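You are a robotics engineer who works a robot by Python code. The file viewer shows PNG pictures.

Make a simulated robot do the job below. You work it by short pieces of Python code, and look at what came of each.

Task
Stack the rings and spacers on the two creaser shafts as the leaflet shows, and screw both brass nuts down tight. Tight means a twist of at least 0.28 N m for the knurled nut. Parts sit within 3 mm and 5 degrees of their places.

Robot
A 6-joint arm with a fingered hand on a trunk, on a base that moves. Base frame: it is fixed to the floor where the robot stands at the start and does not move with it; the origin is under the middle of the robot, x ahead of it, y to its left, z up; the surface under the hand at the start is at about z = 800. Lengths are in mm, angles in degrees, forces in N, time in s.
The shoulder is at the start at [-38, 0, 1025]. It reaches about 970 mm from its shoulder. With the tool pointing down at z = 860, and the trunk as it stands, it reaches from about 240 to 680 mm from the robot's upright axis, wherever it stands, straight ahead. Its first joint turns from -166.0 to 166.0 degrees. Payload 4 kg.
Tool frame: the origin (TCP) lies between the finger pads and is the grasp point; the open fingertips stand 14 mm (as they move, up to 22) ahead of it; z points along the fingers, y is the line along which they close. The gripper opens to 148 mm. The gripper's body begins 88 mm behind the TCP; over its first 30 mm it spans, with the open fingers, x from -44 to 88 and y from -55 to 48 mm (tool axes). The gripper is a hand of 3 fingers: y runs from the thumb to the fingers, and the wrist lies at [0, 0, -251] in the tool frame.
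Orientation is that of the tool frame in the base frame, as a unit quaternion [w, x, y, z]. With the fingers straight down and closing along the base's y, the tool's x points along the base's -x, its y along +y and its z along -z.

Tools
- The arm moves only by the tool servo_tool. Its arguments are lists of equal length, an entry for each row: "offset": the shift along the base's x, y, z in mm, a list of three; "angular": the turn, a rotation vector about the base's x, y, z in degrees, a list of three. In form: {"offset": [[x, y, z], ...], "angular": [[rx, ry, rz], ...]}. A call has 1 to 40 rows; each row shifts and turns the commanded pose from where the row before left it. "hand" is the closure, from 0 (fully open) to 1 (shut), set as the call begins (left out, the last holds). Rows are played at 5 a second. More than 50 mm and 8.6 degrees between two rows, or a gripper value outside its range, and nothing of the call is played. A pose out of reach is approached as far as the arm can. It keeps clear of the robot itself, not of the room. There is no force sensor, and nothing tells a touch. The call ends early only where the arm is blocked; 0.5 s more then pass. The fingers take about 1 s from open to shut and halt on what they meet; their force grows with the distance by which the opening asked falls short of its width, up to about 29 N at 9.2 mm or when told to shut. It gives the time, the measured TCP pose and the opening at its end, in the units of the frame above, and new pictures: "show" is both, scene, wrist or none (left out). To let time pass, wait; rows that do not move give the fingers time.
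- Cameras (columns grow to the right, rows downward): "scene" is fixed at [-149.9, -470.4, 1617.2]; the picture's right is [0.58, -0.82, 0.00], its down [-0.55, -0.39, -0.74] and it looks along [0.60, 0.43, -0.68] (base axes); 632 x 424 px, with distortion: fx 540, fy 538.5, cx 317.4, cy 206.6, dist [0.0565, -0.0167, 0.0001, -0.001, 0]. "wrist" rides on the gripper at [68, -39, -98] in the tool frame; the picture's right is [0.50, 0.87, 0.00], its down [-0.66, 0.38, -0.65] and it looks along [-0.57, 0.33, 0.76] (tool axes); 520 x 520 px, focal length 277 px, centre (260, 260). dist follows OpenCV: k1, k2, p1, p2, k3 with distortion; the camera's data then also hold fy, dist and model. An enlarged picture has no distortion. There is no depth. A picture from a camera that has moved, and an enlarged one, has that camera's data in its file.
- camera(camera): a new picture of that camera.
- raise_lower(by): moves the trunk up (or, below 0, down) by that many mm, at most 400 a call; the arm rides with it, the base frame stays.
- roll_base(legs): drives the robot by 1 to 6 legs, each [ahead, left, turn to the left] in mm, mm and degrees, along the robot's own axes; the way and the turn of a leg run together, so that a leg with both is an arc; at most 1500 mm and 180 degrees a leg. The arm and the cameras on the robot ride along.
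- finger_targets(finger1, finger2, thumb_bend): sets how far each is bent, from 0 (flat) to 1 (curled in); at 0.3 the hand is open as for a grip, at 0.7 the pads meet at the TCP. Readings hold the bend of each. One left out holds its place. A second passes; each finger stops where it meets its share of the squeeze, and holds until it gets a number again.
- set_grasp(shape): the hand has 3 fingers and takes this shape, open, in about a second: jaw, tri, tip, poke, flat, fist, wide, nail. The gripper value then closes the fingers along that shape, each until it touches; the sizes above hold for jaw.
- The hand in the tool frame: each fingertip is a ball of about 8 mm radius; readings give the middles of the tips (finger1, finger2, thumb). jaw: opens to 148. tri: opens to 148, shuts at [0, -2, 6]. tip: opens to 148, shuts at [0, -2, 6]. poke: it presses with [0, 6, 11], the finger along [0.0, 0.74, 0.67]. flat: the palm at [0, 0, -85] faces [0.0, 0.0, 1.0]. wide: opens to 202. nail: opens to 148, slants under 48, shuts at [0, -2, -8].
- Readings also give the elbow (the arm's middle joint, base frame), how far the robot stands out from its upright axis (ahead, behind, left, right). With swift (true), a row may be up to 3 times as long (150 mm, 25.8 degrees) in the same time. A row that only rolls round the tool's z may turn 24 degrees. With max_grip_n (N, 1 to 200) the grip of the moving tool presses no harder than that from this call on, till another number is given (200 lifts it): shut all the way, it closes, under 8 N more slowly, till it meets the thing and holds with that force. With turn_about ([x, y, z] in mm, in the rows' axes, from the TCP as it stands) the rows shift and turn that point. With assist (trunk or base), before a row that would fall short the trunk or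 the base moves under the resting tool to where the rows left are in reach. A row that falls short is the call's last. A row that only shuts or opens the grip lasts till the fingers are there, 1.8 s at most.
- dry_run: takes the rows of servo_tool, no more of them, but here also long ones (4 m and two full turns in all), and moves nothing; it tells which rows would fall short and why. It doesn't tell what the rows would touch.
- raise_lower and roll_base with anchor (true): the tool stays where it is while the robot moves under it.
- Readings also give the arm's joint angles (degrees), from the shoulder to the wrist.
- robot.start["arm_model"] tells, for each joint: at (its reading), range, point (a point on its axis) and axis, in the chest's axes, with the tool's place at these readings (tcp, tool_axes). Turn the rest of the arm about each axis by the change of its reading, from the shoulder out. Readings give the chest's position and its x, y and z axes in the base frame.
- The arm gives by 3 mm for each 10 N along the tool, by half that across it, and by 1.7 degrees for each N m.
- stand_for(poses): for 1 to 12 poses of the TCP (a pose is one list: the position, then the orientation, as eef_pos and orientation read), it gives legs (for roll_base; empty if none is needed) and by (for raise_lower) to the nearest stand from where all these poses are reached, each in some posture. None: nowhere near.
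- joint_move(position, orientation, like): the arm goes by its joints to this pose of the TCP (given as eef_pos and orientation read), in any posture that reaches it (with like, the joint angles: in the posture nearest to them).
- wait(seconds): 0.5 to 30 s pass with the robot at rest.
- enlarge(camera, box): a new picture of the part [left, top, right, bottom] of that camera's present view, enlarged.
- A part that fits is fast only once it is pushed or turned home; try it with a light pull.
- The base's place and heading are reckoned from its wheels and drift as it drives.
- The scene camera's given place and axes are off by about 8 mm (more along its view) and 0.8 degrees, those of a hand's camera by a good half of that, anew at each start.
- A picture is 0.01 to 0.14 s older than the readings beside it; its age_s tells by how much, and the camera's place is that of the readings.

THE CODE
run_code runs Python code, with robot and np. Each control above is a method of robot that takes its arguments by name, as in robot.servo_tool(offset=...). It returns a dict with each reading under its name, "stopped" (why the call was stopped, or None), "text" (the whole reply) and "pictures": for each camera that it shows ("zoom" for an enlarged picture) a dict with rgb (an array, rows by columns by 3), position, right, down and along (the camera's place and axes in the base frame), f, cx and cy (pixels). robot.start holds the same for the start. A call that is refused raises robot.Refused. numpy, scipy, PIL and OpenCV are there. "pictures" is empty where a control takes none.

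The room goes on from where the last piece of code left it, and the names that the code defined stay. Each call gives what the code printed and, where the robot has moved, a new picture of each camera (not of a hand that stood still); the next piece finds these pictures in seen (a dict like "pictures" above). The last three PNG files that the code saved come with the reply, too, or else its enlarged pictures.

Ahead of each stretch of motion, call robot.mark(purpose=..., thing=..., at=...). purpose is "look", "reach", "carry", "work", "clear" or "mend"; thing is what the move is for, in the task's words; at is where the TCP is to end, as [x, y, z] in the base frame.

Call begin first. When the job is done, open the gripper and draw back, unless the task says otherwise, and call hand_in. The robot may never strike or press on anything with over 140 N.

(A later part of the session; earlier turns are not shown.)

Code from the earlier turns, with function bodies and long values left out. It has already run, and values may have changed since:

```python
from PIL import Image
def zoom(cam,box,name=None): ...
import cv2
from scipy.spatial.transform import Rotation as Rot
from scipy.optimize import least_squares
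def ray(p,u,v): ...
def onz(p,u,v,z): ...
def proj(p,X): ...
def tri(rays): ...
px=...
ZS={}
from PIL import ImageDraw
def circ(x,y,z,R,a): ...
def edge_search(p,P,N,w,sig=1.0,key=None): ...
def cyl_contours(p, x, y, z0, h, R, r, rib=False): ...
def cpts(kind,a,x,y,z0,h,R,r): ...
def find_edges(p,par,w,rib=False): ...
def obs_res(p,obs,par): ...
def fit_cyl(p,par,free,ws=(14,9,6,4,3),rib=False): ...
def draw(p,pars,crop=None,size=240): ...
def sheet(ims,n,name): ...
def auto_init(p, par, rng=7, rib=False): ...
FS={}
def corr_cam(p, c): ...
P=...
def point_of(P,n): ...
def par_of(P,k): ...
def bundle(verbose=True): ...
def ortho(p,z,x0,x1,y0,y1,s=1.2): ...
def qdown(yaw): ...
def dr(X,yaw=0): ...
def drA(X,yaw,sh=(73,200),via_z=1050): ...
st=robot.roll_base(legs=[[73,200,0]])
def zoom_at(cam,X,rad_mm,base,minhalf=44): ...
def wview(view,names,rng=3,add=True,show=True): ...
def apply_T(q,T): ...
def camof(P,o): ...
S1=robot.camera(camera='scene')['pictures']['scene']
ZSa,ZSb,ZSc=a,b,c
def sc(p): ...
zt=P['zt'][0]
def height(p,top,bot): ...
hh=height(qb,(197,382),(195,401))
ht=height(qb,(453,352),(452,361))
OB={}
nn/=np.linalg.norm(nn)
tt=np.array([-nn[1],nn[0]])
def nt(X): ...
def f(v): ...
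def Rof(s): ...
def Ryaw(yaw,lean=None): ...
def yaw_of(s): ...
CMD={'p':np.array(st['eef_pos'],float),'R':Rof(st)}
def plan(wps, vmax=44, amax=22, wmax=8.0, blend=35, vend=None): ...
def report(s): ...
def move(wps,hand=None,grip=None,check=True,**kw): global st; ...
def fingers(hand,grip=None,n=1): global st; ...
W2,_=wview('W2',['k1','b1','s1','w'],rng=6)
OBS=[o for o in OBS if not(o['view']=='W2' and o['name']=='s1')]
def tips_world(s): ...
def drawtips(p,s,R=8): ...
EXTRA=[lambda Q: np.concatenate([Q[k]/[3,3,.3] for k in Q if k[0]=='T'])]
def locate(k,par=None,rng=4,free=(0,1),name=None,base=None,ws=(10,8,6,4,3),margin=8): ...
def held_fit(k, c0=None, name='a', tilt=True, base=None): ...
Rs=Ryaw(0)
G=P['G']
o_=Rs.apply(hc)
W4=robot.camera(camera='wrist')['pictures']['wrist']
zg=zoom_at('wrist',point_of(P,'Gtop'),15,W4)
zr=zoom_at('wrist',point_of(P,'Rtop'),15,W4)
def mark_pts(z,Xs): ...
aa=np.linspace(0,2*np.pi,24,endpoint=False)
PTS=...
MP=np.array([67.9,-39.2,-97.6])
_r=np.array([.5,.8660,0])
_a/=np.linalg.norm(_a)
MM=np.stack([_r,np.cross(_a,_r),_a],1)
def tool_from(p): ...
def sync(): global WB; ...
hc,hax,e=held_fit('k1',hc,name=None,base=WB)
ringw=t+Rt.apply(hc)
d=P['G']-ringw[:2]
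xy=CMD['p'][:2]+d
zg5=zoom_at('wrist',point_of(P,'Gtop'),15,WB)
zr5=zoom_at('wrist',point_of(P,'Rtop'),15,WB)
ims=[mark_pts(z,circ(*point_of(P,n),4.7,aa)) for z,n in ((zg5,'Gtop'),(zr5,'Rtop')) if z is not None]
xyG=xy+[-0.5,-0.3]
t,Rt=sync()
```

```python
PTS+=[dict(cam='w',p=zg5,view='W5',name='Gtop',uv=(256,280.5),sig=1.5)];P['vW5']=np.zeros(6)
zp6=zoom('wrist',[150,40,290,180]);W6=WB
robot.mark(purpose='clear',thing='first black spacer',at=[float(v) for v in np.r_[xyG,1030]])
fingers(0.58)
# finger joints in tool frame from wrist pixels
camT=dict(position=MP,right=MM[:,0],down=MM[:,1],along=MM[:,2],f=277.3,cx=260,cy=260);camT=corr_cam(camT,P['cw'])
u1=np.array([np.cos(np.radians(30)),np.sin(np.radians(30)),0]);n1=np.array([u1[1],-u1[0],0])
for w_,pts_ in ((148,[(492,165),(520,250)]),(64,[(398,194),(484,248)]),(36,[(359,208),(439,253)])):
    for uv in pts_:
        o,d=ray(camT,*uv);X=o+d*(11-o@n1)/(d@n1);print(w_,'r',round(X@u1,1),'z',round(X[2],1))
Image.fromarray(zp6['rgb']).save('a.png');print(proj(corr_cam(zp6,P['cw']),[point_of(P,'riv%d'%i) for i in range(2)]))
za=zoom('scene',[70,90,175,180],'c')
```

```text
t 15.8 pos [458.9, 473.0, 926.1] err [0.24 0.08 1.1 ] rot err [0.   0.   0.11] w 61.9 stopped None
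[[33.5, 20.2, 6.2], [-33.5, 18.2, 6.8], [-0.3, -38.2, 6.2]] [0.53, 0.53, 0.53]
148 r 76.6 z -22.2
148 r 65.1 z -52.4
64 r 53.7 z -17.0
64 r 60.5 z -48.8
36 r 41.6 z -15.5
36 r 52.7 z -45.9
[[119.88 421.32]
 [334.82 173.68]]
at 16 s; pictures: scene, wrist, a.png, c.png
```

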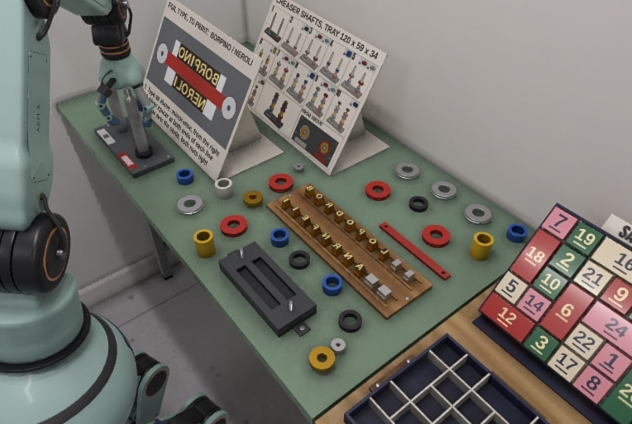

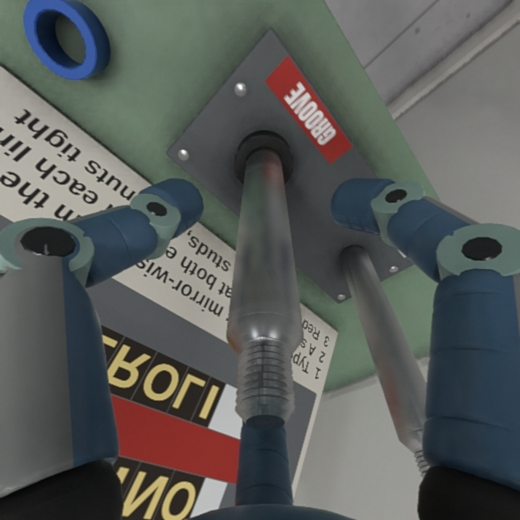

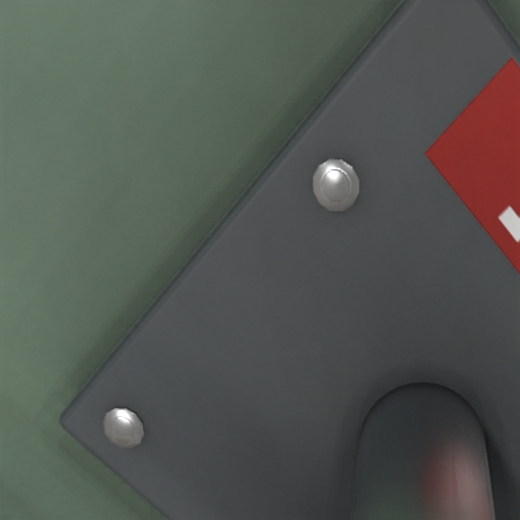

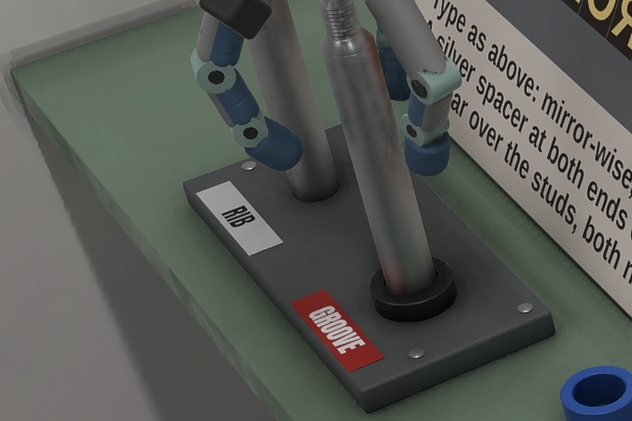

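```python
PTS+=[dict(cam='w',p=zp6,view='W6',name='riv0',uv=(123.5,427),sig=1.5),dict(cam='w',p=zp6,view='W6',name='riv1',uv=(336,184.5),sig=1.5)];P['vW6']=np.zeros(6)
def bundle(show=('cs','cw','zt','G','R','ztop','zbase','dk','db','dr','dn')):
    keys=list(P);sz=[len(P[k]) for k in keys];idx=np.cumsum([0]+sz)
    def unp(v): return {k:v[idx[i]:idx[i+1]] for i,k in enumerate(keys)}
    def f(v):
        Q=unp(v);r=[]
        for o in OBS:
            w=0.1 if o['name'][0] in 'n' else 0.3
            r.append(obs_res(camof(Q,o),o['obs'],par_of(Q,o['name']))*w)
        for o in PTS: r.append((proj(camof(Q,o),point_of(Q,o['name']))[0]-o['uv'])/o['sig'])
        pr=[Q['cs']/[6,6,12,.6,.6,.6],Q['cw']/[3,3,6,.35,.35,.35],(Q['ds'][:1]-Q['dr'][:1])/.05]
        for k in Q:
            if k[0]=='v': pr.append(Q[k]/[.6,.6,.6,.07,.07,.07])
        for e in EXTRA: pr.append(e(Q))
        r=np.concatenate(r); r=np.sign(r)*np.sqrt(2*(np.sqrt(1+r*r)-1))
        return np.concatenate([r]+pr)
    s=least_squares(f,np.concatenate([P[k] for k in keys]),x_scale='jac',max_nfev=12)
    P.update(unp(s.x)); C=np.linalg.pinv(s.jac.T@s.jac); sd=unp(np.sqrt(np.diag(C)))
    for k in show: print(k,P[k],'+-',sd[k])
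    print('cost',s.cost,len(s.fun));return sd
EXTRA.append(lambda Q:(Q['zt']-803.3)/1.0)
sd=bundle();print({k:P[k] for k in P if k[0]=='v'})
def rebuild_map():
    global zt,nn,tt,SIGNS,MS
    zt=P['zt'][0];qb=sc(ZSb)
    OB['holder']=(np.array([onz(qb,*u,zt+hh)[:2] for u in [(49,217),(135,171),(283,325),(197,382)]]),hh)
    OB['tray']=(np.array([onz(qb,*u,zt+ht)[:2] for u in [(163,80),(266,30),(562,278),(453,352)]]),ht)
    OB['type']=(np.array([onz(qb,*u,zt+ht+20)[:2] for u in [(198,74),(268,34),(522,250),(450,304)]]),ht+20)
    OB['bar']=(np.array([onz(qb,*u,zt+6)[:2] for u in [(434,135),(447,124),(606,250),(592,261)]]),6)
    OB['tab']=(np.array([onz(qb,*u,zt+3)[:2] for u in [(228,380),(254,364),(270,383),(244,400)]]),5)
    qc=sc(ZS['shaftbase']);hp=P['zbase'][0]-zt
    c1,c2,c3=[onz(qc,*u,zt+hp)[:2] for u in [(87,84),(315,353),(560,254)]]
    OB['plate']=(np.array([c1,c2,c3,c1+c3-c2]),hp)
    MS={}
    for k in('m1','m2'):
        par=FS[k][0];uv=proj(ZS[k],[par[0],par[1],par[2]+par[3]])[0];MS[k]=onz(sc(ZS[k]),*uv,zt+9)[:2]
    nn=np.array([P['R'][1]-P['G'][1],P['G'][0]-P['R'][0]]);nn/=np.linalg.norm(nn);tt=np.array([-nn[1],nn[0]])
    Sq=sc(S1);SIGNS=[]
    for br,tr,foot,w in [((217.5,179.5),(259.5,57.5),(284,153),400),((331,175),(387.5,53.5),(388,147),400)]:
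        B=onz(Sq,*br,zt);o,d=ray(Sq,*tr);T=o+d*((B[:2]-o[:2])@tt)/(d[:2]@tt);F=onz(Sq,*foot,zt)
        SIGNS.append((nt(B)[0],nt(T)[0],T[2],nt(F)[0],nt(B)[1],nt(B)[1]+w))
    print(np.array(SIGNS))
rebuild_map()
def poly_d(poly,xy):
    c=poly.astype(np.float32).reshape(-1,1,2);return np.array([-cv2.pointPolygonTest(c,(float(a),float(b)),True) for a,b in xy])
def ext(d2,z,top): dz=z-top;return np.where((d2>0)&(dz>0),np.hypot(d2,dz),np.maximum(d2,dz))
GONE={'k1'};WALL=850.
def hand_spheres(w,body=True):
    rho=w/2+8;S=[]
    J=np.array([[rho,6],[rho+16-0.1*max(w-36,0),-16],[min(52.7+.28*(w-36),66),-47],[38,-88]])
    pts=np.concatenate([np.linspace(J[i],J[i+1],5) for i in range(3)])
    for a in np.radians([30,150,270]):
        for j,(r_,z_) in enumerate(pts):
            for l in ((-2.5,2.5) if j<3 else (0,)): S.append([r_*np.cos(a)-l*np.sin(a),r_*np.sin(a)+l*np.cos(a),z_,8 if j<3 else 11])
    if body:
        S+=[[72,-42,-106,20],[55,-32,-112,15]]
        for z_ in (-125,-150): S.append([0,0,z_,50])
        for z_ in (-185,-215,-250): S.append([0,0,z_,55])
    return np.array(S)
def clearance(pos,Rt,w,skip=(),body=True):
    S=hand_spheres(w,body);C=Rt.apply(S[:,:3])+pos;r=S[:,3];out={}
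    for k,(poly,h) in OB.items(): out[k]=(ext(poly_d(poly,C[:,:2]),C[:,2],zt+h)-r).min()
    for k in px:
        if k in GONE or k in skip: continue
        xy,(h,R_)=(MS[k],(9,12.4)) if k[0]=='m' else (P[k],P['d'+k[0]][:2])
        out[k]=(ext(np.linalg.norm(C[:,:2]-xy,axis=1)-R_-(1.8 if k[0]=='s' else 0),C[:,2],zt+h)-r).min()
    for k in 'GR':
        if k not in skip: out[k]=(ext(np.linalg.norm(C[:,:2]-P[k],axis=1)-29,C[:,2],998)-r).min()
    n_,t_=C[:,:2]@nn,C[:,:2]@tt
    for i,(nb,ntop,ztp,nf,t0,t1) in enumerate(SIGNS):
        d=poly_d(np.array([[nb,zt],[ntop,ztp],[nf,zt]]),np.stack([n_,C[:,2]],1))
        out['sign%d'%i]=(ext(d,np.maximum(t0-t_,t_-t1),0)-r).min()
    out['wall']=(WALL-n_-r).min()
    k=min(out,key=out.get);return out[k],k
def OD(k): return 2*(P['d'+k[0]][1]+(1.7 if k[0]=='s' else 0))
for k in ['k2','k3','r2','s1','b1','b2','r1','y1','n1','b3','n2','r3','r4','k4','y2','s2','s3','s4','b4']:
    o=[]
    for yaw in range(-120,1,10):
        c=min([clearance(np.r_[P[k],zt+14.5+dz],Ryaw(yaw),OD(k)+16,skip=(k,)) for dz in (0,15)]);o.append('%d:%.0f%s'%(yaw,c[0],c[1][:3]))
    print(k,' '.join(o))
```

```text
cs [-4.53  3.38  1.9  -0.38  0.08  0.07] +- [3.48 1.9  3.33 0.07 0.15 0.14]
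cw [-1.93  0.39  1.96  0.39 -0.19 -0.51] +- [0.79 0.97 1.06 0.08 0.14 0.16]
zt [803.39] +- [0.96]
G [458.97 472.36] +- [0.8 0.9]
R [494.   591.76] +- [0.96 1.1 ]
ztop [995.59] +- [1.13]
zbase [818.86] +- [1.08]
dk [10.78 20.9  12.89] +- [0.13 0.07 0.05]
db [19.32 18.96 12.82] +- [0.12 0.05 0.05]
dr [10.66 28.42 12.79] +- [0.14 0.08 0.05]
dn [15.52 21.11  8.25] +- [0.59 0.19 0.2 ]
cost 78.53184253318098 4983
{'vW1': array([-0.39,  0.44, -0.08,  0.01, -0.04,  0.01]), 'vW0': array([ 0.09, -0.08,  0.08,  0.01,  0.02, -0.  ]), 'vW2': array([ 0.48, -0.17,  0.52, -0.  ,  0.04, -0.05]), 'vW3': array([-0.5 ,  0.12, -0.51, -0.01, -0.01,  0.  ]), 'vW4': array([ 0.18,  0.6 ,  0.32, -0.03, -0.01,  0.02]), 'vW5': array([ 0.23, -0.57,  0.04,  0.01,  0.01, -0.  ]), 'vW6': array([-0.16, -0.33, -0.35,  0.02, -0.01, -0.  ])}
[[ 401.82  542.45 1066.    582.54  408.62  808.62]
 [ 619.22  770.01 1063.37  800.64  257.69  657.69]]
k2 -120:-7hol -110:-8hol -100:-8hol -90:-7hol -80:-4b2 -70:-5tra -60:-5tra -50:-5tra -40:-5tra -30:-5tra -20:-4tra -10:-5hol 0:-7hol
k3 -120:13m2 -110:7m2 -100:1m2 -90:-2m2 -80:-2m2 -70:-2m2 -60:1m2 -50:5hol -40:5hol -30:6tra -20:8tra -10:11tra 0:13m2
r2 -120:10n1 -110:4y1 -100:-4y1 -90:-7y1 -80:-4y1 -70:4y1 -60:13y1 -50:21n1 -40:13n1 -30:8n1 -20:5n1 -10:6n1 0:10n1
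s1 -120:19b1 -110:14b1 -100:11b1 -90:13b1 -80:10w -70:2w -60:-4w -50:-4w -40:0w -30:8w -20:17w -10:27b1 0:19b1
b1 -120:3G -110:7G -100:16G -90:19pla -80:19pla -70:15sig -60:13sig -50:12sig -40:12sig -30:13sig -20:16sig -10:20sig 0:25sig
b2 -120:-4hol -110:-5hol -100:-5hol -90:-3hol -80:-3tra -70:-5tra -60:-5tra -50:-6tra -40:-6tra -30:-5tra -20:-5tra -10:-3tra 0:-4hol
r1 -120:-8tra -110:-5tra -100:-3tra -90:2tra -80:7n1 -70:5tra -60:-1tra -50:-5tra -40:-7tra -30:-9tra -20:-9tra -10:-9tra 0:-8tra
y1 -120:-0hol -110:2hol -100:6hol -90:12hol -80:18hol -70:20r2 -60:14r2 -50:10r2 -40:7r2 -30:4hol -20:-1hol -10:-1hol 0:-0hol
n1 -120:-7tra -110:-9tra -100:-7tra -90:-4tra -80:0tra -70:2w -60:-5w -50:-9w -40:-9w -30:-3w -20:4w -10:-1tra 0:-7tra
b3 -120:-4tra -110:0hol -100:-1tra -90:-5tra -80:-7tra -70:-10tra -60:-11tra -50:-12typ -40:-11typ -30:-11tra -20:-9tra -10:-6tra 0:-4tra
n2 -120:3m2 -110:9m2 -100:15m2 -90:11m2 -80:5m2 -70:-2m2 -60:-8m2 -50:-8m2 -40:-8m2 -30:-8m2 -20:-8m2 -10:-4m2 0:3m2
r3 -120:16k4 -110:15k4 -100:17k4 -90:22k4 -80:29k4 -70:25s2 -60:19s2 -50:15s2 -40:14s2 -30:16s2 -20:20s2 -10:20k4 0:16k4
r4 -120:2bar -110:1bar -100:1bar -90:2bar -80:5bar -70:8bar -60:12bar -50:18bar -40:17bar -30:11bar -20:7bar -10:4bar 0:2bar
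k4 -120:21s3 -110:28s3 -100:22s3 -90:15s3 -80:9s3 -70:5s3 -60:2s3 -50:1s3 -40:2s3 -30:4s3 -20:8s3 -10:14s3 0:21s3
y2 -120:29s4 -110:31s4 -100:31r4 -90:24r4 -80:18r4 -70:14r4 -60:12r4 -50:12r4 -40:14r4 -30:18r4 -20:23r4 -10:29s4 0:29s4
s2 -120:5sig -110:10sig -100:14r3 -90:16r3 -80:20r3 -70:16wal -60:13wal -50:11wal -40:11wal -30:13wal -20:15s3 -10:13s3 0:14s3
s3 -120:3k4 -110:2k4 -100:2k4 -90:6k4 -80:7wal -70:2wal -60:-2wal -50:-3wal -40:-3wal -30:-1wal -20:3wal -10:7k4 0:3k4
s4 -120:8b4 -110:12b4 -100:17s3 -90:12s3 -80:9wal -70:4wal -60:0wal -50:-1wal -40:-1wal -30:1wal -20:5wal -10:7b4 0:8b4
b4 -120:4wal -110:4wal -100:4wal -90:4wal -80:0wal -70:-4wal -60:-8wal -50:-9wal -40:-9wal -30:-7wal -20:-3wal -10:2wal 0:4wal
at 16 s; pictures: none, as the robot has not moved
```

```python
GZ={'k':14.5,'r':14.3,'s':14.3,'b':19.5,'y':40,'n':17}
def best_grasp(k,yaws,margins=(16,12,8),want=4,gz=None,verbose=True):
    gz=gz or GZ[k[0]];res=[]
    for m in margins:
        for yaw in yaws:
            for dn in (-1,0,1):
                off=nn*dn*(m/2-3)*0.6
                c=min([clearance(np.r_[P[k]+off,zt+gz+dz],Ryaw(yaw),OD(k)+m,skip=(k,)) for dz in (0,12)])
                res.append((min(c[0],m/2-np.linalg.norm(off)+1.5),c[0],c[1],m,yaw,dn,off))
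    res.sort(key=lambda r:-r[0])
    if verbose:
        for r in res[:3]: print(k,'score %.1f clear %.1f %s margin %d yaw %d dn %d'%r[:6])
    return res[0]
for k in ['k2','b2','b3','r1','n1']: best_grasp(k,range(-120,0,4),margins=(12,8,5))
print({k:(nt(v[0][0]).round(),nt(v[0][1]).round(),nt(v[0][2]).round()) for k,v in OB.items()})
w3=camof(P,dict(cam='w',p=seen['wrist'],view='x'))
q=corr_cam(W2,P['cw'])
for uv in [(53,108),(82,108)]: X=onz(q,*uv,0);print('leg',X,nt(X))
X=onz(sc(S1),166,278,0);print('leg left',X,nt(X))
```

```text
k2 score 0.3 clear 0.3 holder margin 5 yaw -16 dn 0
k2 score 0.2 clear 0.2 tray margin 5 yaw -16 dn -1
k2 score 0.0 clear 0.0 holder margin 5 yaw -16 dn 1
b2 score 4.0 clear 4.0 tray margin 5 yaw -84 dn 0
b2 score 4.0 clear 4.1 holder margin 5 yaw -8 dn 0
b2 score 3.7 clear 3.8 tray margin 5 yaw -84 dn -1
b3 score 5.1 clear 5.1 tray margin 8 yaw -108 dn 0
b3 score 4.9 clear 5.5 holder margin 8 yaw -108 dn -1
b3 score 4.9 clear 5.3 tray margin 8 yaw -104 dn -1
r1 score 7.5 clear 8.2 n1 margin 12 yaw -80 dn 0
r1 score 7.5 clear 9.5 tray margin 12 yaw -76 dn 0
r1 score 7.0 clear 7.0 tray margin 12 yaw -72 dn 0
n1 score 5.7 clear 6.0 w margin 12 yaw -72 dn 1
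n1 score 5.3 clear 5.3 tray margin 8 yaw -20 dn 0
n1 score 5.2 clear 5.2 w margin 12 yaw -20 dn -1
{'holder': (array([267., 171.]), array([349., 171.]), array([348., -29.])), 'tray': (array([438., 260.]), array([554., 257.]), array([ 552., -122.])), 'type': (array([456., 229.]), array([538., 233.]), array([534., -93.])), 'bar': (array([587.,  59.]), array([605.,  62.]), array([ 605., -122.])), 'tab': (array([295., -31.]), array([319., -32.]), array([318., -52.])), 'plate': (array([253., 758.]), array([253., 529.]), array([355., 527.]))}
leg [ 266.95 -318.63    0.  ] [ 345.87 -230.58]
leg [ 298.79 -229.56    0.  ] [ 351.33 -136.15]
leg left [602.88 775.13   0.  ] [360.24 913.52]
at 16 s; pictures: none, as the robot has not moved
```

```python
CMD['p']=CMD['p']+[.35,.3,.8];xyG=xyG+[.35,.3]
def hand_for(w): return float(np.clip((147.5-w)/148,0,1))
def overlay(base,box,k=None,name='a',extra=None):
    z=zoom('wrist',box);q=corr_cam(z,P['cw'])
    if 'TB' in globals() and TB is not None: q=apply_T(q,TB)
    im=Image.fromarray(z['rgb']).resize((1040,1040),Image.LANCZOS);d=ImageDraw.Draw(im)
    for n,(poly,h) in OB.items():
        for i in range(4):
            X=np.linspace(np.r_[poly[i],zt+h],np.r_[poly[(i+1)%4],zt+h],50);X=X[(X-q['position'])@q['along']>20]
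            if len(X):
                for u,v in proj(q,X)*2: d.ellipse([u-1.3,v-1.3,u+1.3,v+1.3],fill=(0,255,255))
    im.save(name+'.png')
robot.mark(purpose='reach',thing='second black spacer',at=[float(v) for v in np.r_[P['k2'],818]])
move([(np.r_[xyG,1045],Rs,35),(np.r_[P['k2']+[8,70],960],Ryaw(-14),70),(np.r_[P['k2'],866],Ryaw(-16))],hand=hand_for(48.5))
W7,res=wview('W7',['k2','b2','b3'])
overlay(W7,[60,0,460,400],name='b')
```

```text
t 19.6 pos [408.1, -28.8, 865.1] err [ 1.3  -1.01 -0.9 ] rot err [0.49 0.16 0.13] w 47.6 stopped None
k2 dxy [ 1.75 -0.26] 0.43 | free z [ 1.85 -0.23 -0.2 ] 0.33
b2 dxy [ 1.57 -0.45] 0.31 | free z [ 1.8  -0.27 -0.3 ] 0.27
b3 dxy [ 1.83 -0.36] 0.14 | free z [ 1.79 -0.3   0.14] 0.14
at 20 s; pictures: scene, wrist, a.png, b.png
```

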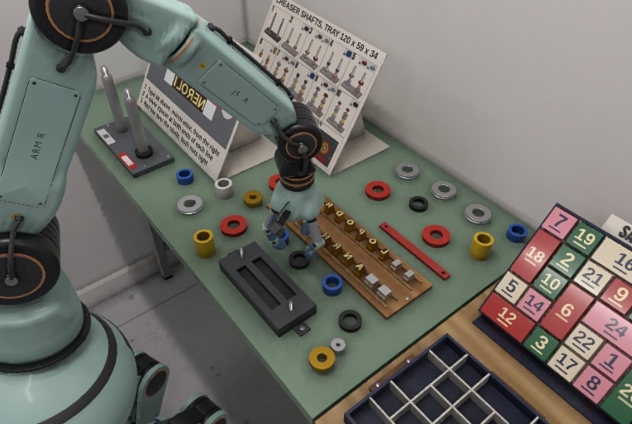

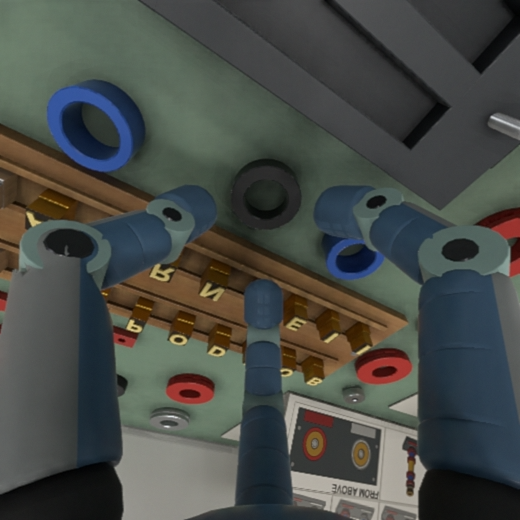

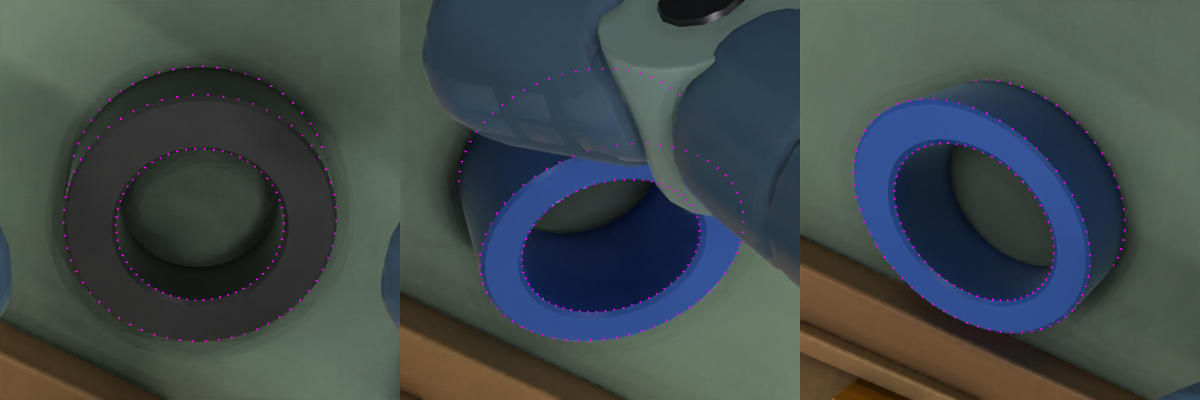

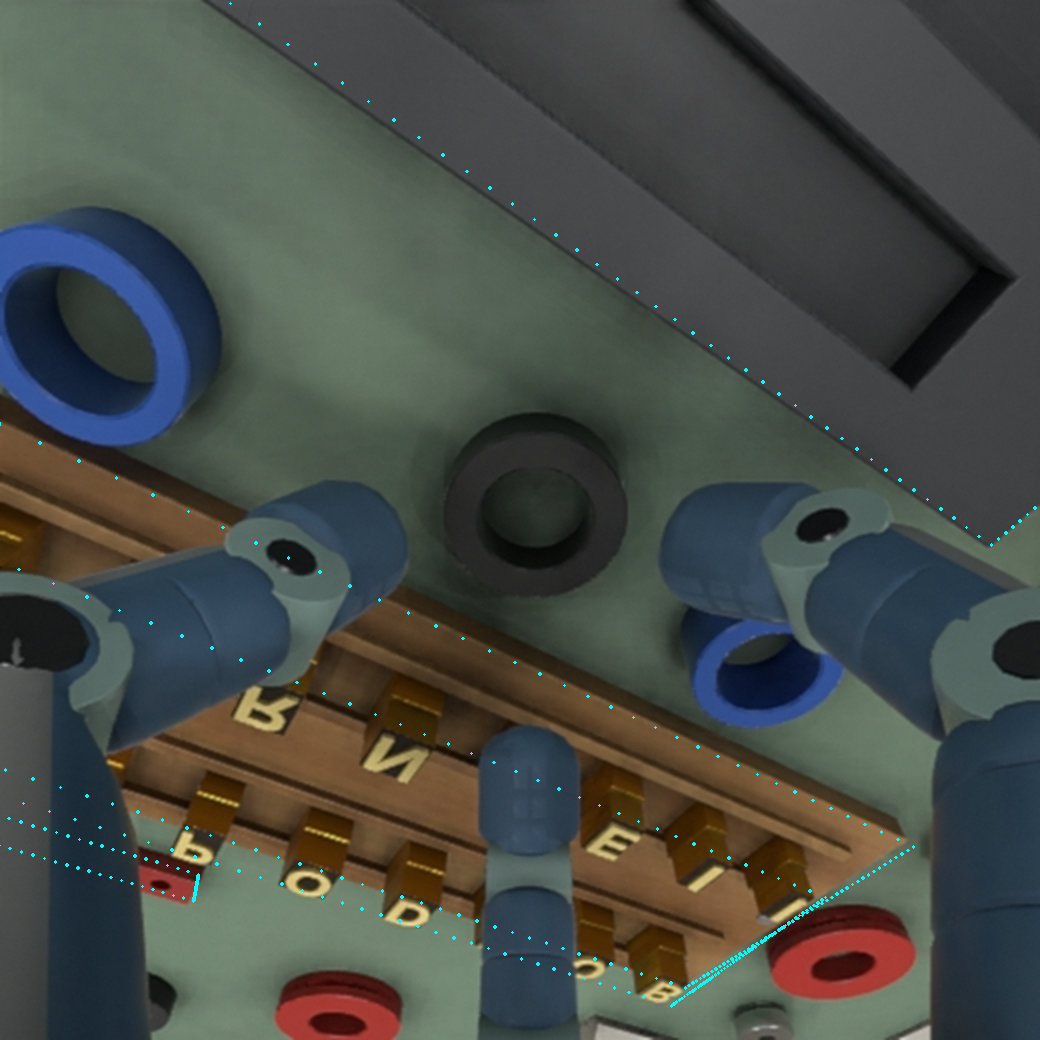

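```python
OBS=[o for o in OBS if not(o['view']=='W7' and o['name']=='b2')]
P['k2']=res['k2'].copy();P['b2']=res['b2'].copy();P['b3']=res['b3'].copy()
t,Rt=sync();print('now',t-CMD['p'])
tg=np.r_[P['k2']-[.5,-.4]+nn*0.5,832]
move([(tg,CMD['R'])],amax=12)
t,Rt=sync();p1,e,z,obs=locate('k2',free=(0,1,2),base=WB,name='a');print(t-CMD['p'],'rel',p1[:3]-t,e)
```

```text
now [-0.66 -1.89 -0.73]
t 20.6 pos [408.9, -27.9, 830.6] err [ 0.37 -0.11 -1.4 ] rot err [0.37 0.18 0.13] w 47.6 stopped None
[ 0.13 -1.53 -0.58] rel [  0.26   0.3  -28.74] 0.2923633312438301
at 21 s; pictures: scene, wrist, a.png
```

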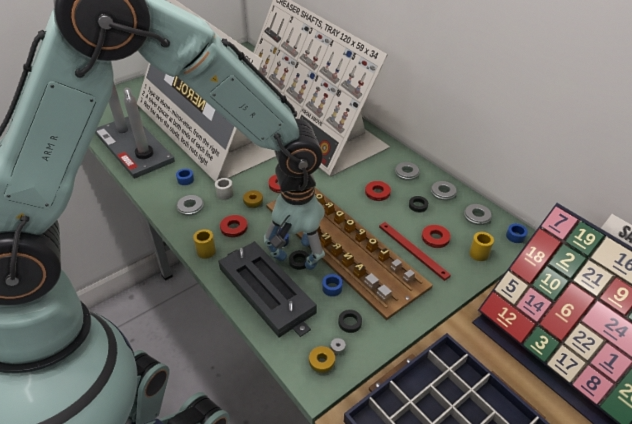

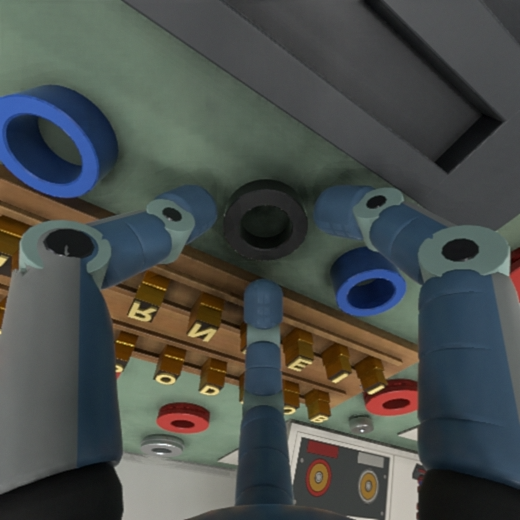

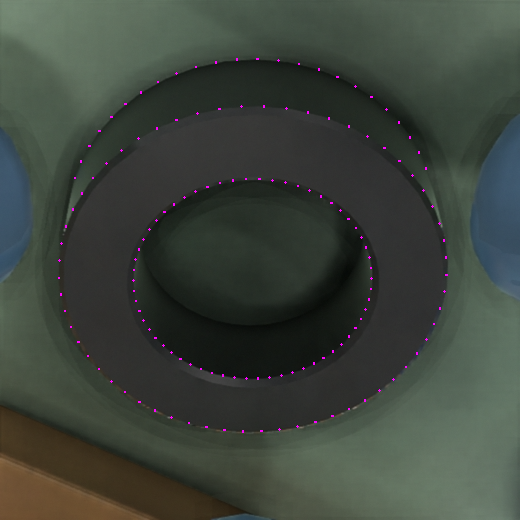

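```python
move([(CMD['p']+[.3,.2,-14.0],CMD['R'])],amax=8)
fingers(1.0,grip=12)
sync();hc,hax,e=held_fit('k2',[0,0,14.5],base=WB)
```

```text
t 21.3 pos [408.2, -27.9, 818.2] err [-0.63 -0.31  0.2 ] rot err [0.37 0.18 0.13] w 47.6 stopped None
t 22.5 pos [408.7, -28.4, 817.8] err [-0.13 -0.81 -0.2 ] rot err [0.36 0.07 0.13] w 36.4 stopped None
[[21.7, 12.9, 4.2], [-23.3, 13.2, 5.6], [0.2, -24.9, 6.5]] [0.61, 0.6, 0.6]
held k2 bottom(tool) [-0.01 -0.01 13.8 ] tilt [-0.34 -0.34] res 0.3
at 23 s; pictures: scene, wrist, a.png
```

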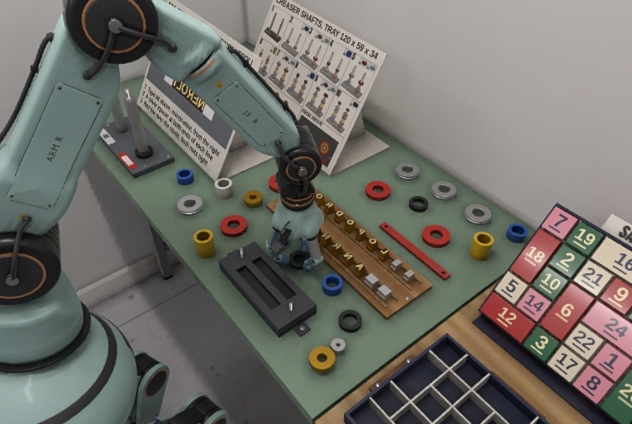

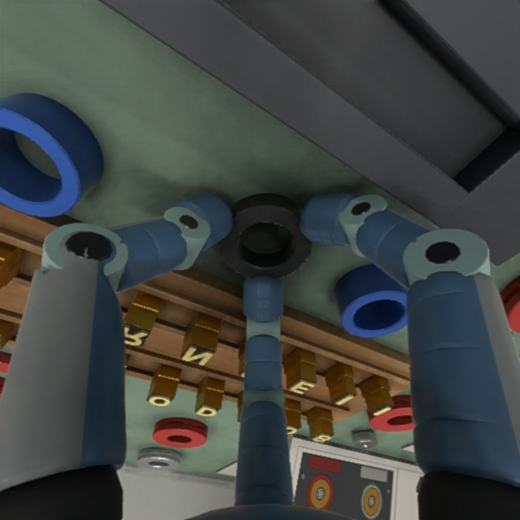

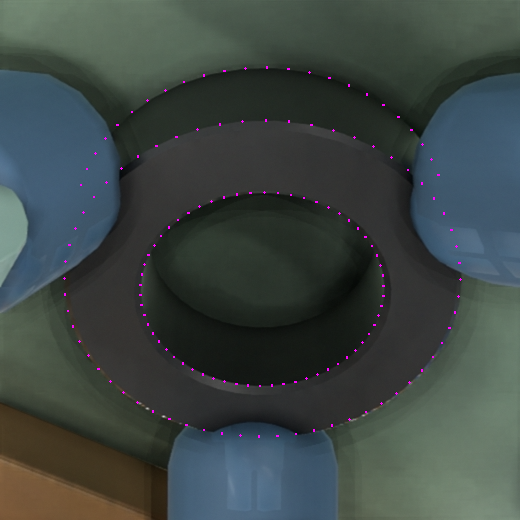

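```python
GONE.add('k2')
def xy_nt(n,t): return nn*n+tt*t
def path_clear(wps,w,skip=(),held=None,zmin=0,**kw):
    off,an,pp,RR=plan(wps,**kw);best=(1e9,'',0)
    pp=np.vstack([CMD['p'],pp]);RR=[CMD['R']]+RR
    for i in range(len(pp)-1):
        for a in (.33,.67,1):
            X=pp[i]+(pp[i+1]-pp[i])*a
            if X[2]<zmin: continue
            sk=list(skip)+[k for k in 'GR' if np.linalg.norm(X[:2]-P[k])<12]
            c,k=clearance(X,RR[i+1],w,skip=sk)
            if held:
                hb,hr=held
                for s_ in 'GR':
                    if s_ not in sk:
                        c2=float(ext(np.linalg.norm(X[:2]-P[s_])-hr-12,X[2]-hb,996))
                        if c2<c: c,k=c2,'held-'+s_
            if c<best[0]: best=(round(c,1),k,X.round())
    print('path clearance',best,len(pp)-1,'rows');return best[0]
robot.mark(purpose='carry',thing='second black spacer to the RIB shaft',at=[float(v) for v in np.r_[P['R'],925]])
wps=[(np.r_[CMD['p'][:2],905],CMD['R'],55),(np.r_[xy_nt(310,470),1060],Ryaw(-4),110),(np.r_[P['R'],1064],Rs)]
assert path_clear(wps,37,held=(14,21),zmin=850)>8
move(wps)
t,Rt=sync();print(t-CMD['p']);hc,hax,e=held_fit('k2',hc,base=WB,name='b')
zr=zoom_at('wrist',point_of(P,'Rtop'),15,WB);mark_pts(zr,circ(*point_of(P,'Rtop'),4.8,aa)).save('a.png')
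```

```text
path clearance (np.float64(25.1), 'type', array([409., -27., 853.])) 18 rows
t 26.6 pos [493.7, 592.7, 1064.7] err [-0.3   0.94  0.7 ] rot err [-0.34  0.   -0.11] w 36.2 stopped None
[-1.54 -1.05  1.05]
held k2 bottom(tool) [-0.15  0.16 13.95] tilt [ 0.17 -0.24] res 0.23
at 27 s; pictures: scene, wrist, b.png, a.png
```

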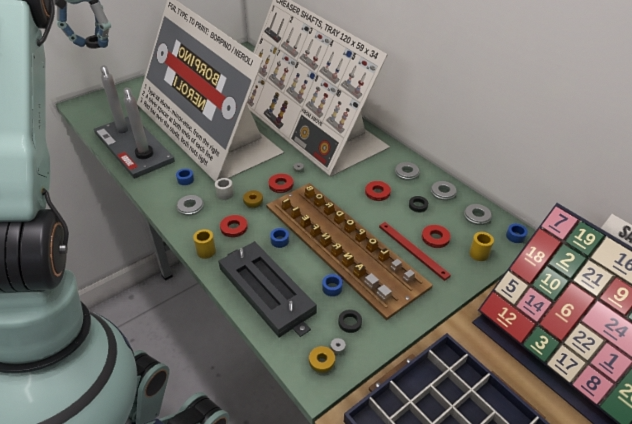

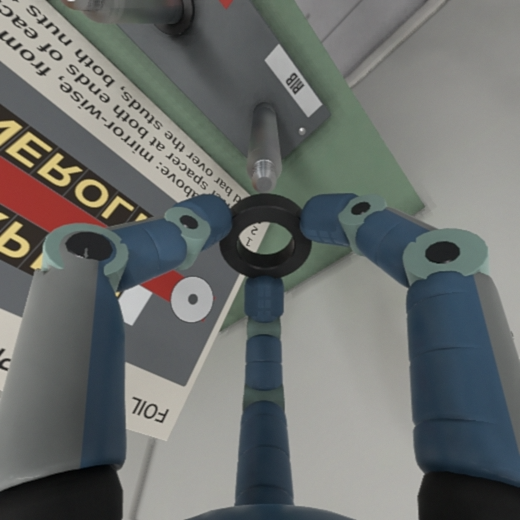

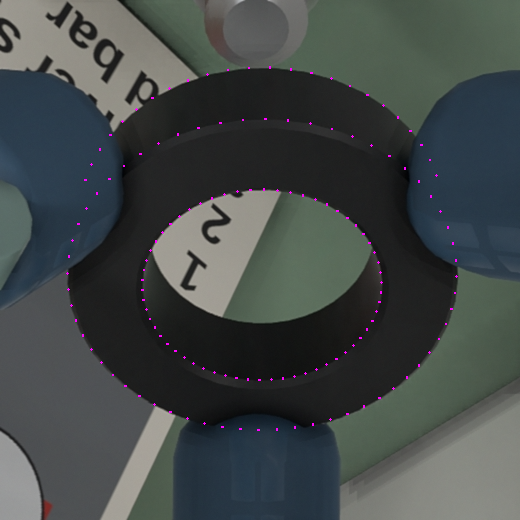

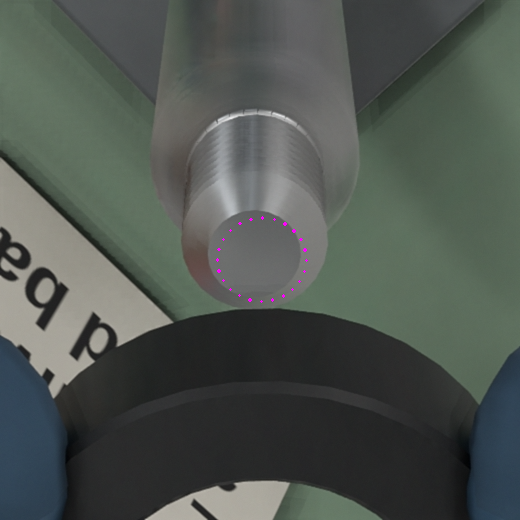

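```python
PTS+=[dict(cam='w',p=zr,view='W8',name='Rtop',uv=(254,252),sig=1)];P['vW8']=np.zeros(6)
X=onz(corr_cam(zr,P['cw']),254,252,P['ztop'][0]);d=X[:2]-(t+Rt.apply(hc))[:2];print(X,d)
xyR=CMD['p'][:2]+d*0.7
move([(np.r_[xyR,1022],Rs,10),(np.r_[xyR,925],Rs)],vmax=18,amax=8)
t,Rt=sync();print(t-CMD['p']);hc2,hax,e=held_fit('k2',hc,name='a',base=WB)
```

```text
[493.6  590.52 995.59] [ 0.97 -0.28]
t 29.0 pos [494.0, 590.6, 922.6] err [-0.68 -0.96 -2.4 ] rot err [-0.23  0.   -0.11] w 36.2 stopped None
[-0.1  -0.   -0.52]
held k2 bottom(tool) [-0.15  0.19 13.82] tilt [-0.05 -0.01] res 0.32
at 29 s; pictures: scene, wrist, a.png
```

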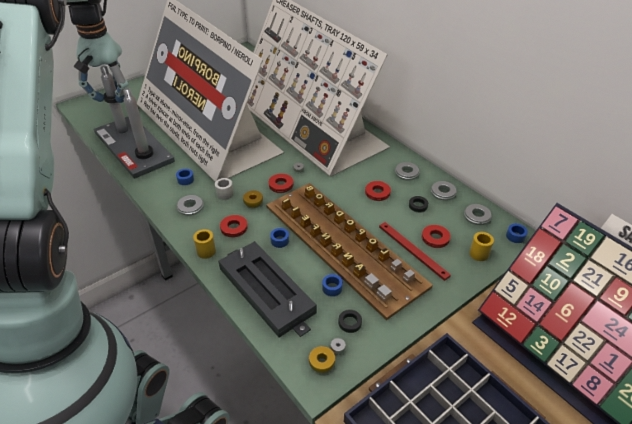

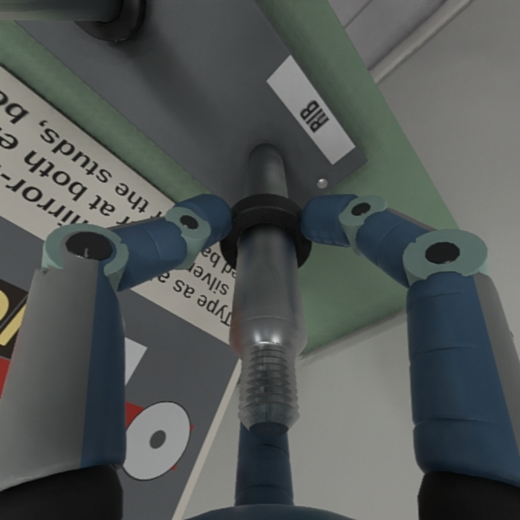

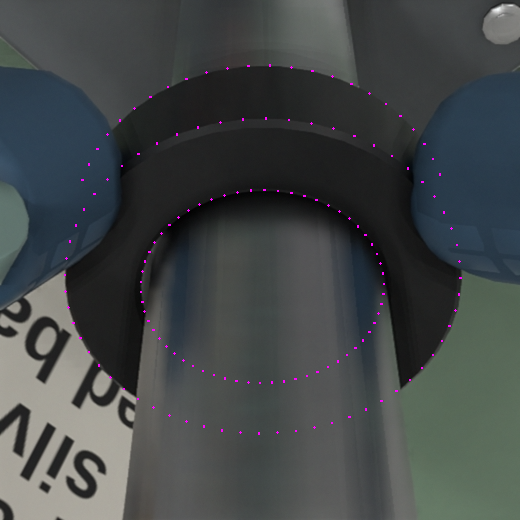

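```python
xyR=xyR+0.6*np.array([-.5,.87]);XY={'G':xyG,'R':xyR}
NAME={'k':'black spacer','b':'blue spacer','y':'yellow spacer','r':'red ring','s':'silver ring','n':'brass nut'};SH={'G':'GROOVE shaft','R':'RIB shaft'}
fl=lambda X:[round(float(v),1) for v in X]
def release(k,w):
    robot.mark(purpose='clear',thing=NAME[k[0]],at=fl(np.r_[CMD['p'][:2],1040]))
    fingers(hand_for(w))
def to_hover(k,yaw,margin,via=None,dz=None,minclear=6,lean=None):
    h=P['d'+k[0]][0];w=OD(k)+margin;zh=zt+h+14+(dz or 16)
    robot.mark(purpose='reach',thing=NAME[k[0]],at=fl(np.r_[P[k],zt+GZ[k[0]]]))
    Rg=Ryaw(yaw,lean);cur_=CMD['p'];mid=lambda a:Rot.from_rotvec((Rg*CMD['R'].inv()).as_rotvec()*a)*CMD['R']
    wps=[(np.r_[cur_[:2],1048],mid(0.1),32)]
    if via is None:
        via=[]
        if nt(cur_)[1]>650: via.append(np.r_[xy_nt(305,520),1048])
    for i,v in enumerate(via): wps.append((np.array(v,float),mid(0.1+0.6*(i+1)/(len(via)+.5)),70))
    last=wps[-1][0];D=np.linalg.norm(last[:2]-P[k]);u=(last[:2]-P[k])/D
    wps+=[(np.r_[P[k]+u*min(12,.1*D),max(zh+50,1048-0.55*D)],mid(.92),60),(np.r_[P[k],zh],Rg)]
    assert path_clear(wps,max(w,st['gripper_width']),skip=(k,))>minclear
    hd=hand_for(w)
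    move(wps,hand=hd if abs(w-st['gripper_width'])>3 else None)
    return look_part(k)
def look_part(k,name='a'):
    t,Rt=sync();p1,e,z,obs=locate(k,free=(0,1),base=WB,name=name,rng=5)
    p2,_,e2=fit_cyl(corr_cam(z,P['cw']),p1,[0,1,2],ws=(4,3),rib=k[0]=='s')
    print(k,'seen',p1[:2],'vs map',p1[:2]-P[k],'rel',p1[:3]-t,round(e,2),'| free z rel',p2[:3]-t,round(e2,2),'reading-cmd',t-CMD['p'])
    global LAST;LAST=dict(p=z,obs=obs,xy=p1[:2],t=t,rel=(p2[:3]-t),e=e2)
    return LAST
def grasp(k,grip=12,gz=None,off=(0,0)):
    gz=gz or GZ[k[0]];L=LAST;assert L['e']<0.9
    a=CMD['p']+L['rel']+[0,0,gz];b=np.r_[L['xy'],zt+gz];tg=0.6*a+0.4*b;tg[:2]+=off;print('grasp at',tg,'a-b',a-b)
    assert np.linalg.norm(tg[:2]-CMD['p'][:2])<8
    move([(np.r_[tg[:2],CMD['p'][2]-8],CMD['R'],4),(tg,CMD['R'])],amax=10)
    fingers(1.0,grip=grip);GONE.add(k);sync()
    global hc,hax
    hc,hax,e=held_fit(k,[0,0,gz-.5],base=WB,name='b');return e
release('k2',73)
to_hover('r2',-48,16)
za=zoom('scene',[70,90,175,180],'c')
```

```text
t 30.1 pos [495.3, 590.8, 923.3] err [ 0.62 -0.76 -1.7 ] rot err [-0.23 -0.11 -0.11] w 72.6 stopped None
[[38.8, 22.2, 6.0], [-38.2, 21.2, 5.8], [-0.5, -45.0, 5.4]] [0.5, 0.5, 0.5]
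path clearance (np.float64(25.9), 'G', array([495., 592., 958.])) 17 rows
t 34.0 pos [403.6, 141.1, 843.4] err [-0.12 -0.76 -0.65] rot err [ 0.    0.   -0.16] w 73.0 stopped None
r2 seen [406.09 142.4 ] vs map [2.37 0.54] rel [  2.01   0.81 -41.11] 0.77 | free z rel [  1.7    0.88 -40.4 ] 0.16 reading-cmd [ 0.36 -0.27  0.45]
at 34 s; pictures: scene, wrist, a.png, c.png
```

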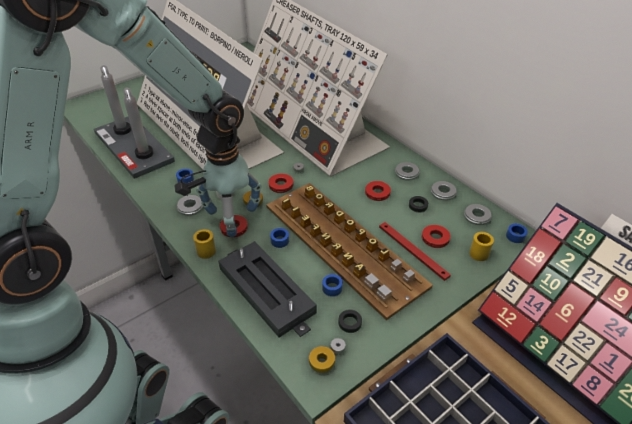

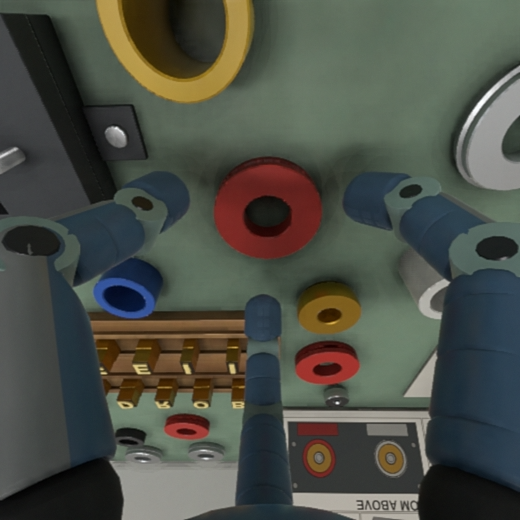

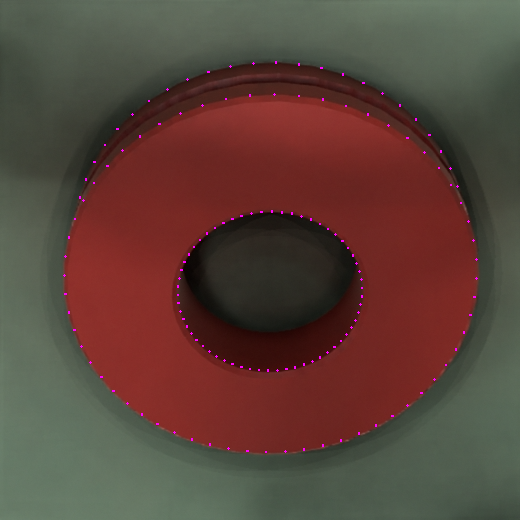

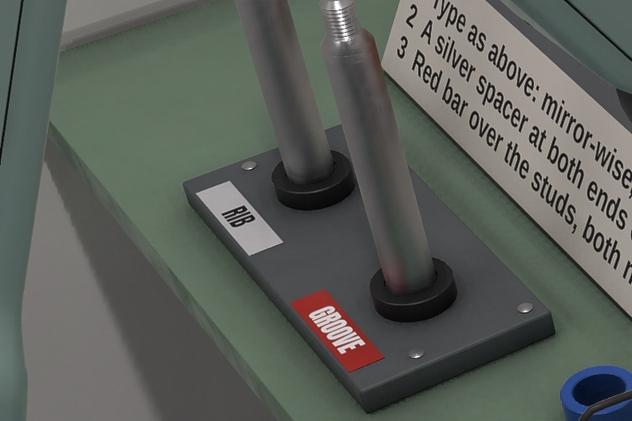

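```python
q=corr_cam(WB,P['cw']);OB['tab2']=(np.array([onz(q,*u,zt+3)[:2] for u in [(83,106),(133,105),(147,159),(100,160)]]),5)
print(clearance(np.r_[LAST['xy'],zt+14.3],CMD['R'],73,skip=('r2',)))
def to_shaft(k,s,via=None,lift=85,minclear=6,gap=14):
    hb=hc[2];robot.mark(purpose='carry',thing=NAME[k[0]]+' to the '+SH[s],at=fl(np.r_[XY[s],925]))
    ax=-hax if hax[2]<0 else hax   # part axis in tool frame (pointing down)
    tilt=np.degrees(np.arccos(np.clip(ax[2],-1,1)))
    Rp=Rs
    if tilt>0.8:
        v=np.cross(Rs.apply(ax),[0,0,-1]);Rp=Rot.from_rotvec(v/np.linalg.norm(v)*np.radians(tilt))*Rs;print('tilt comp',tilt)
    o=Rp.apply(hc);xy=XY[s]-o[:2];zh=P['ztop'][0]+gap-o[2];zc=P['ztop'][0]+max(hb,14)+28
    cur_=CMD['p'];mid=lambda a:Rot.from_rotvec((Rp*CMD['R'].inv()).as_rotvec()*a)*CMD['R']
    pre=xy_nt(nt(P['G'])[0]-4,nt(P['G'])[1]-85);D=np.linalg.norm(pre-cur_[:2])
    wps=[(np.r_[cur_[:2],max(cur_[2]+lift,zc-0.6*D)],mid(.05),55)]
    for i,v in enumerate(via or []): wps.append((np.array(v,float),mid(.1+.5*(i+1)/len(via)),80))
    wps+=[(np.r_[pre,zc],mid(.75),45),(np.r_[xy,zc+2],Rp,14),(np.r_[xy,zh],Rp)]
    assert path_clear(wps,st['gripper_width'],held=(hb,OD(k)/2),zmin=cur_[2]+30)>minclear
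    move(wps)
    t,Rt=sync();c2,a2,e=held_fit(k,hc,base=WB,name='b');print('reading-cmd',t-CMD['p'],'slip',c2-hc)
    return c2,a2,e
def thread(k,zend=925):
    move([(np.r_[CMD['p'][:2],zend],CMD['R'])],vmax=20,amax=8)
    t,Rt=sync();print('reading-cmd',t-CMD['p']);return held_fit(k,hc,name='b',base=WB)
grasp('r2')
c2,a2,e=to_shaft('r2','G')
```

```text
(np.float64(12.069219410678567), 'tab2')
grasp at [405.69 142.61 817.85] a-b [-0.67  0.34  0.26]
t 35.0 pos [406.6, 141.1, 816.3] err [ 0.91 -1.51 -1.55] rot err [ 0.    0.   -0.05] w 73.0 stopped None
t 36.5 pos [406.8, 141.1, 816.1] err [ 1.11 -1.51 -1.75] rot err [-0.05 -0.1  -0.05] w 51.2 stopped None
[[29.6, 17.2, 6.1], [-27.7, 15.2, 6.3], [0.0, -33.5, 5.0]] [0.56, 0.57, 0.56]
held r2 bottom(tool) [ 0.78 -0.41 13.19] tilt [ 0.58 -0.47] res 0.19
path clearance (np.float64(25.7), 'G', array([ 443.,  423., 1037.])) 12 rows
t 39.4 pos [459.5, 472.7, 1022.5] err [-0.29 -0.92 -0.28] rot err [-0.11  0.    0.  ] w 51.2 stopped None
held r2 bottom(tool) [ 0.56 -0.26 13.39] tilt [ 0.35 -0.54] res 0.33
reading-cmd [-0.64 -0.78  0.21] slip [-0.22  0.15  0.2 ]
at 39 s; pictures: scene, wrist, b.png
```

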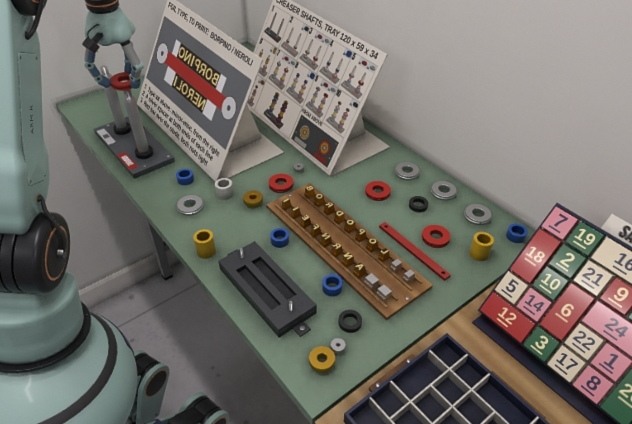

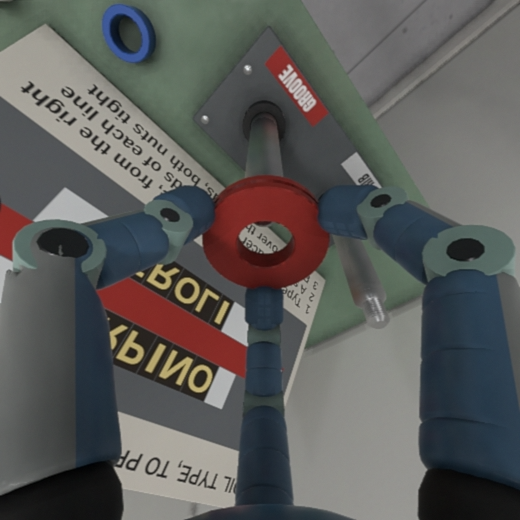

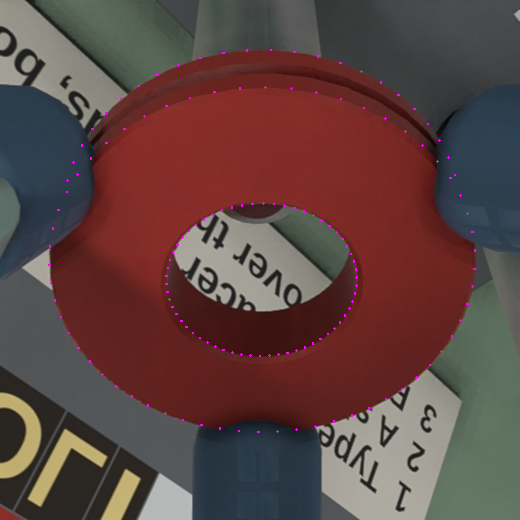

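```python
GZ.update(r=14.8,s=14.6,k=14.8)
c2,a2,e=thread('r2');assert np.linalg.norm(c2-hc)<2.5
release('r2',73)
to_hover('s1',-12,16)
za=zoom('scene',[70,90,175,180],'c')
```

```text
t 41.0 pos [459.8, 472.9, 924.9] err [ 0.01 -0.72 -0.1 ] rot err [-0.11  0.   -0.11] w 51.2 stopped None
reading-cmd [-1.38 -0.79  0.23]
held r2 bottom(tool) [ 0.61 -0.32 13.33] tilt [ 0.24 -0.25] res 0.47
t 42.1 pos [459.8, 472.8, 925.1] err [ 0.01 -0.82  0.1 ] rot err [ 0.    0.   -0.11] w 73.8 stopped None
[[38.9, 21.9, 6.7], [-39.3, 22.5, 6.4], [0.3, -44.5, 6.9]] [0.5, 0.5, 0.5]
path clearance (np.float64(8.1), 'G', array([ 445.,  423., 1018.])) 11 rows
t 44.7 pos [397.3, 262.1, 843.6] err [-0.31 -1.1  -0.45] rot err [0.01 0.11 0.29] w 73.8 stopped None
s1 seen [398.18 264.16] vs map [0.57 0.96] rel [  1.82   1.23 -41.62] 1.01 | free z rel [  1.01   0.93 -40.27] 0.45 reading-cmd [-1.25 -0.27  0.96]
at 45 s; pictures: scene, wrist, b.png, a.png, c.png
```

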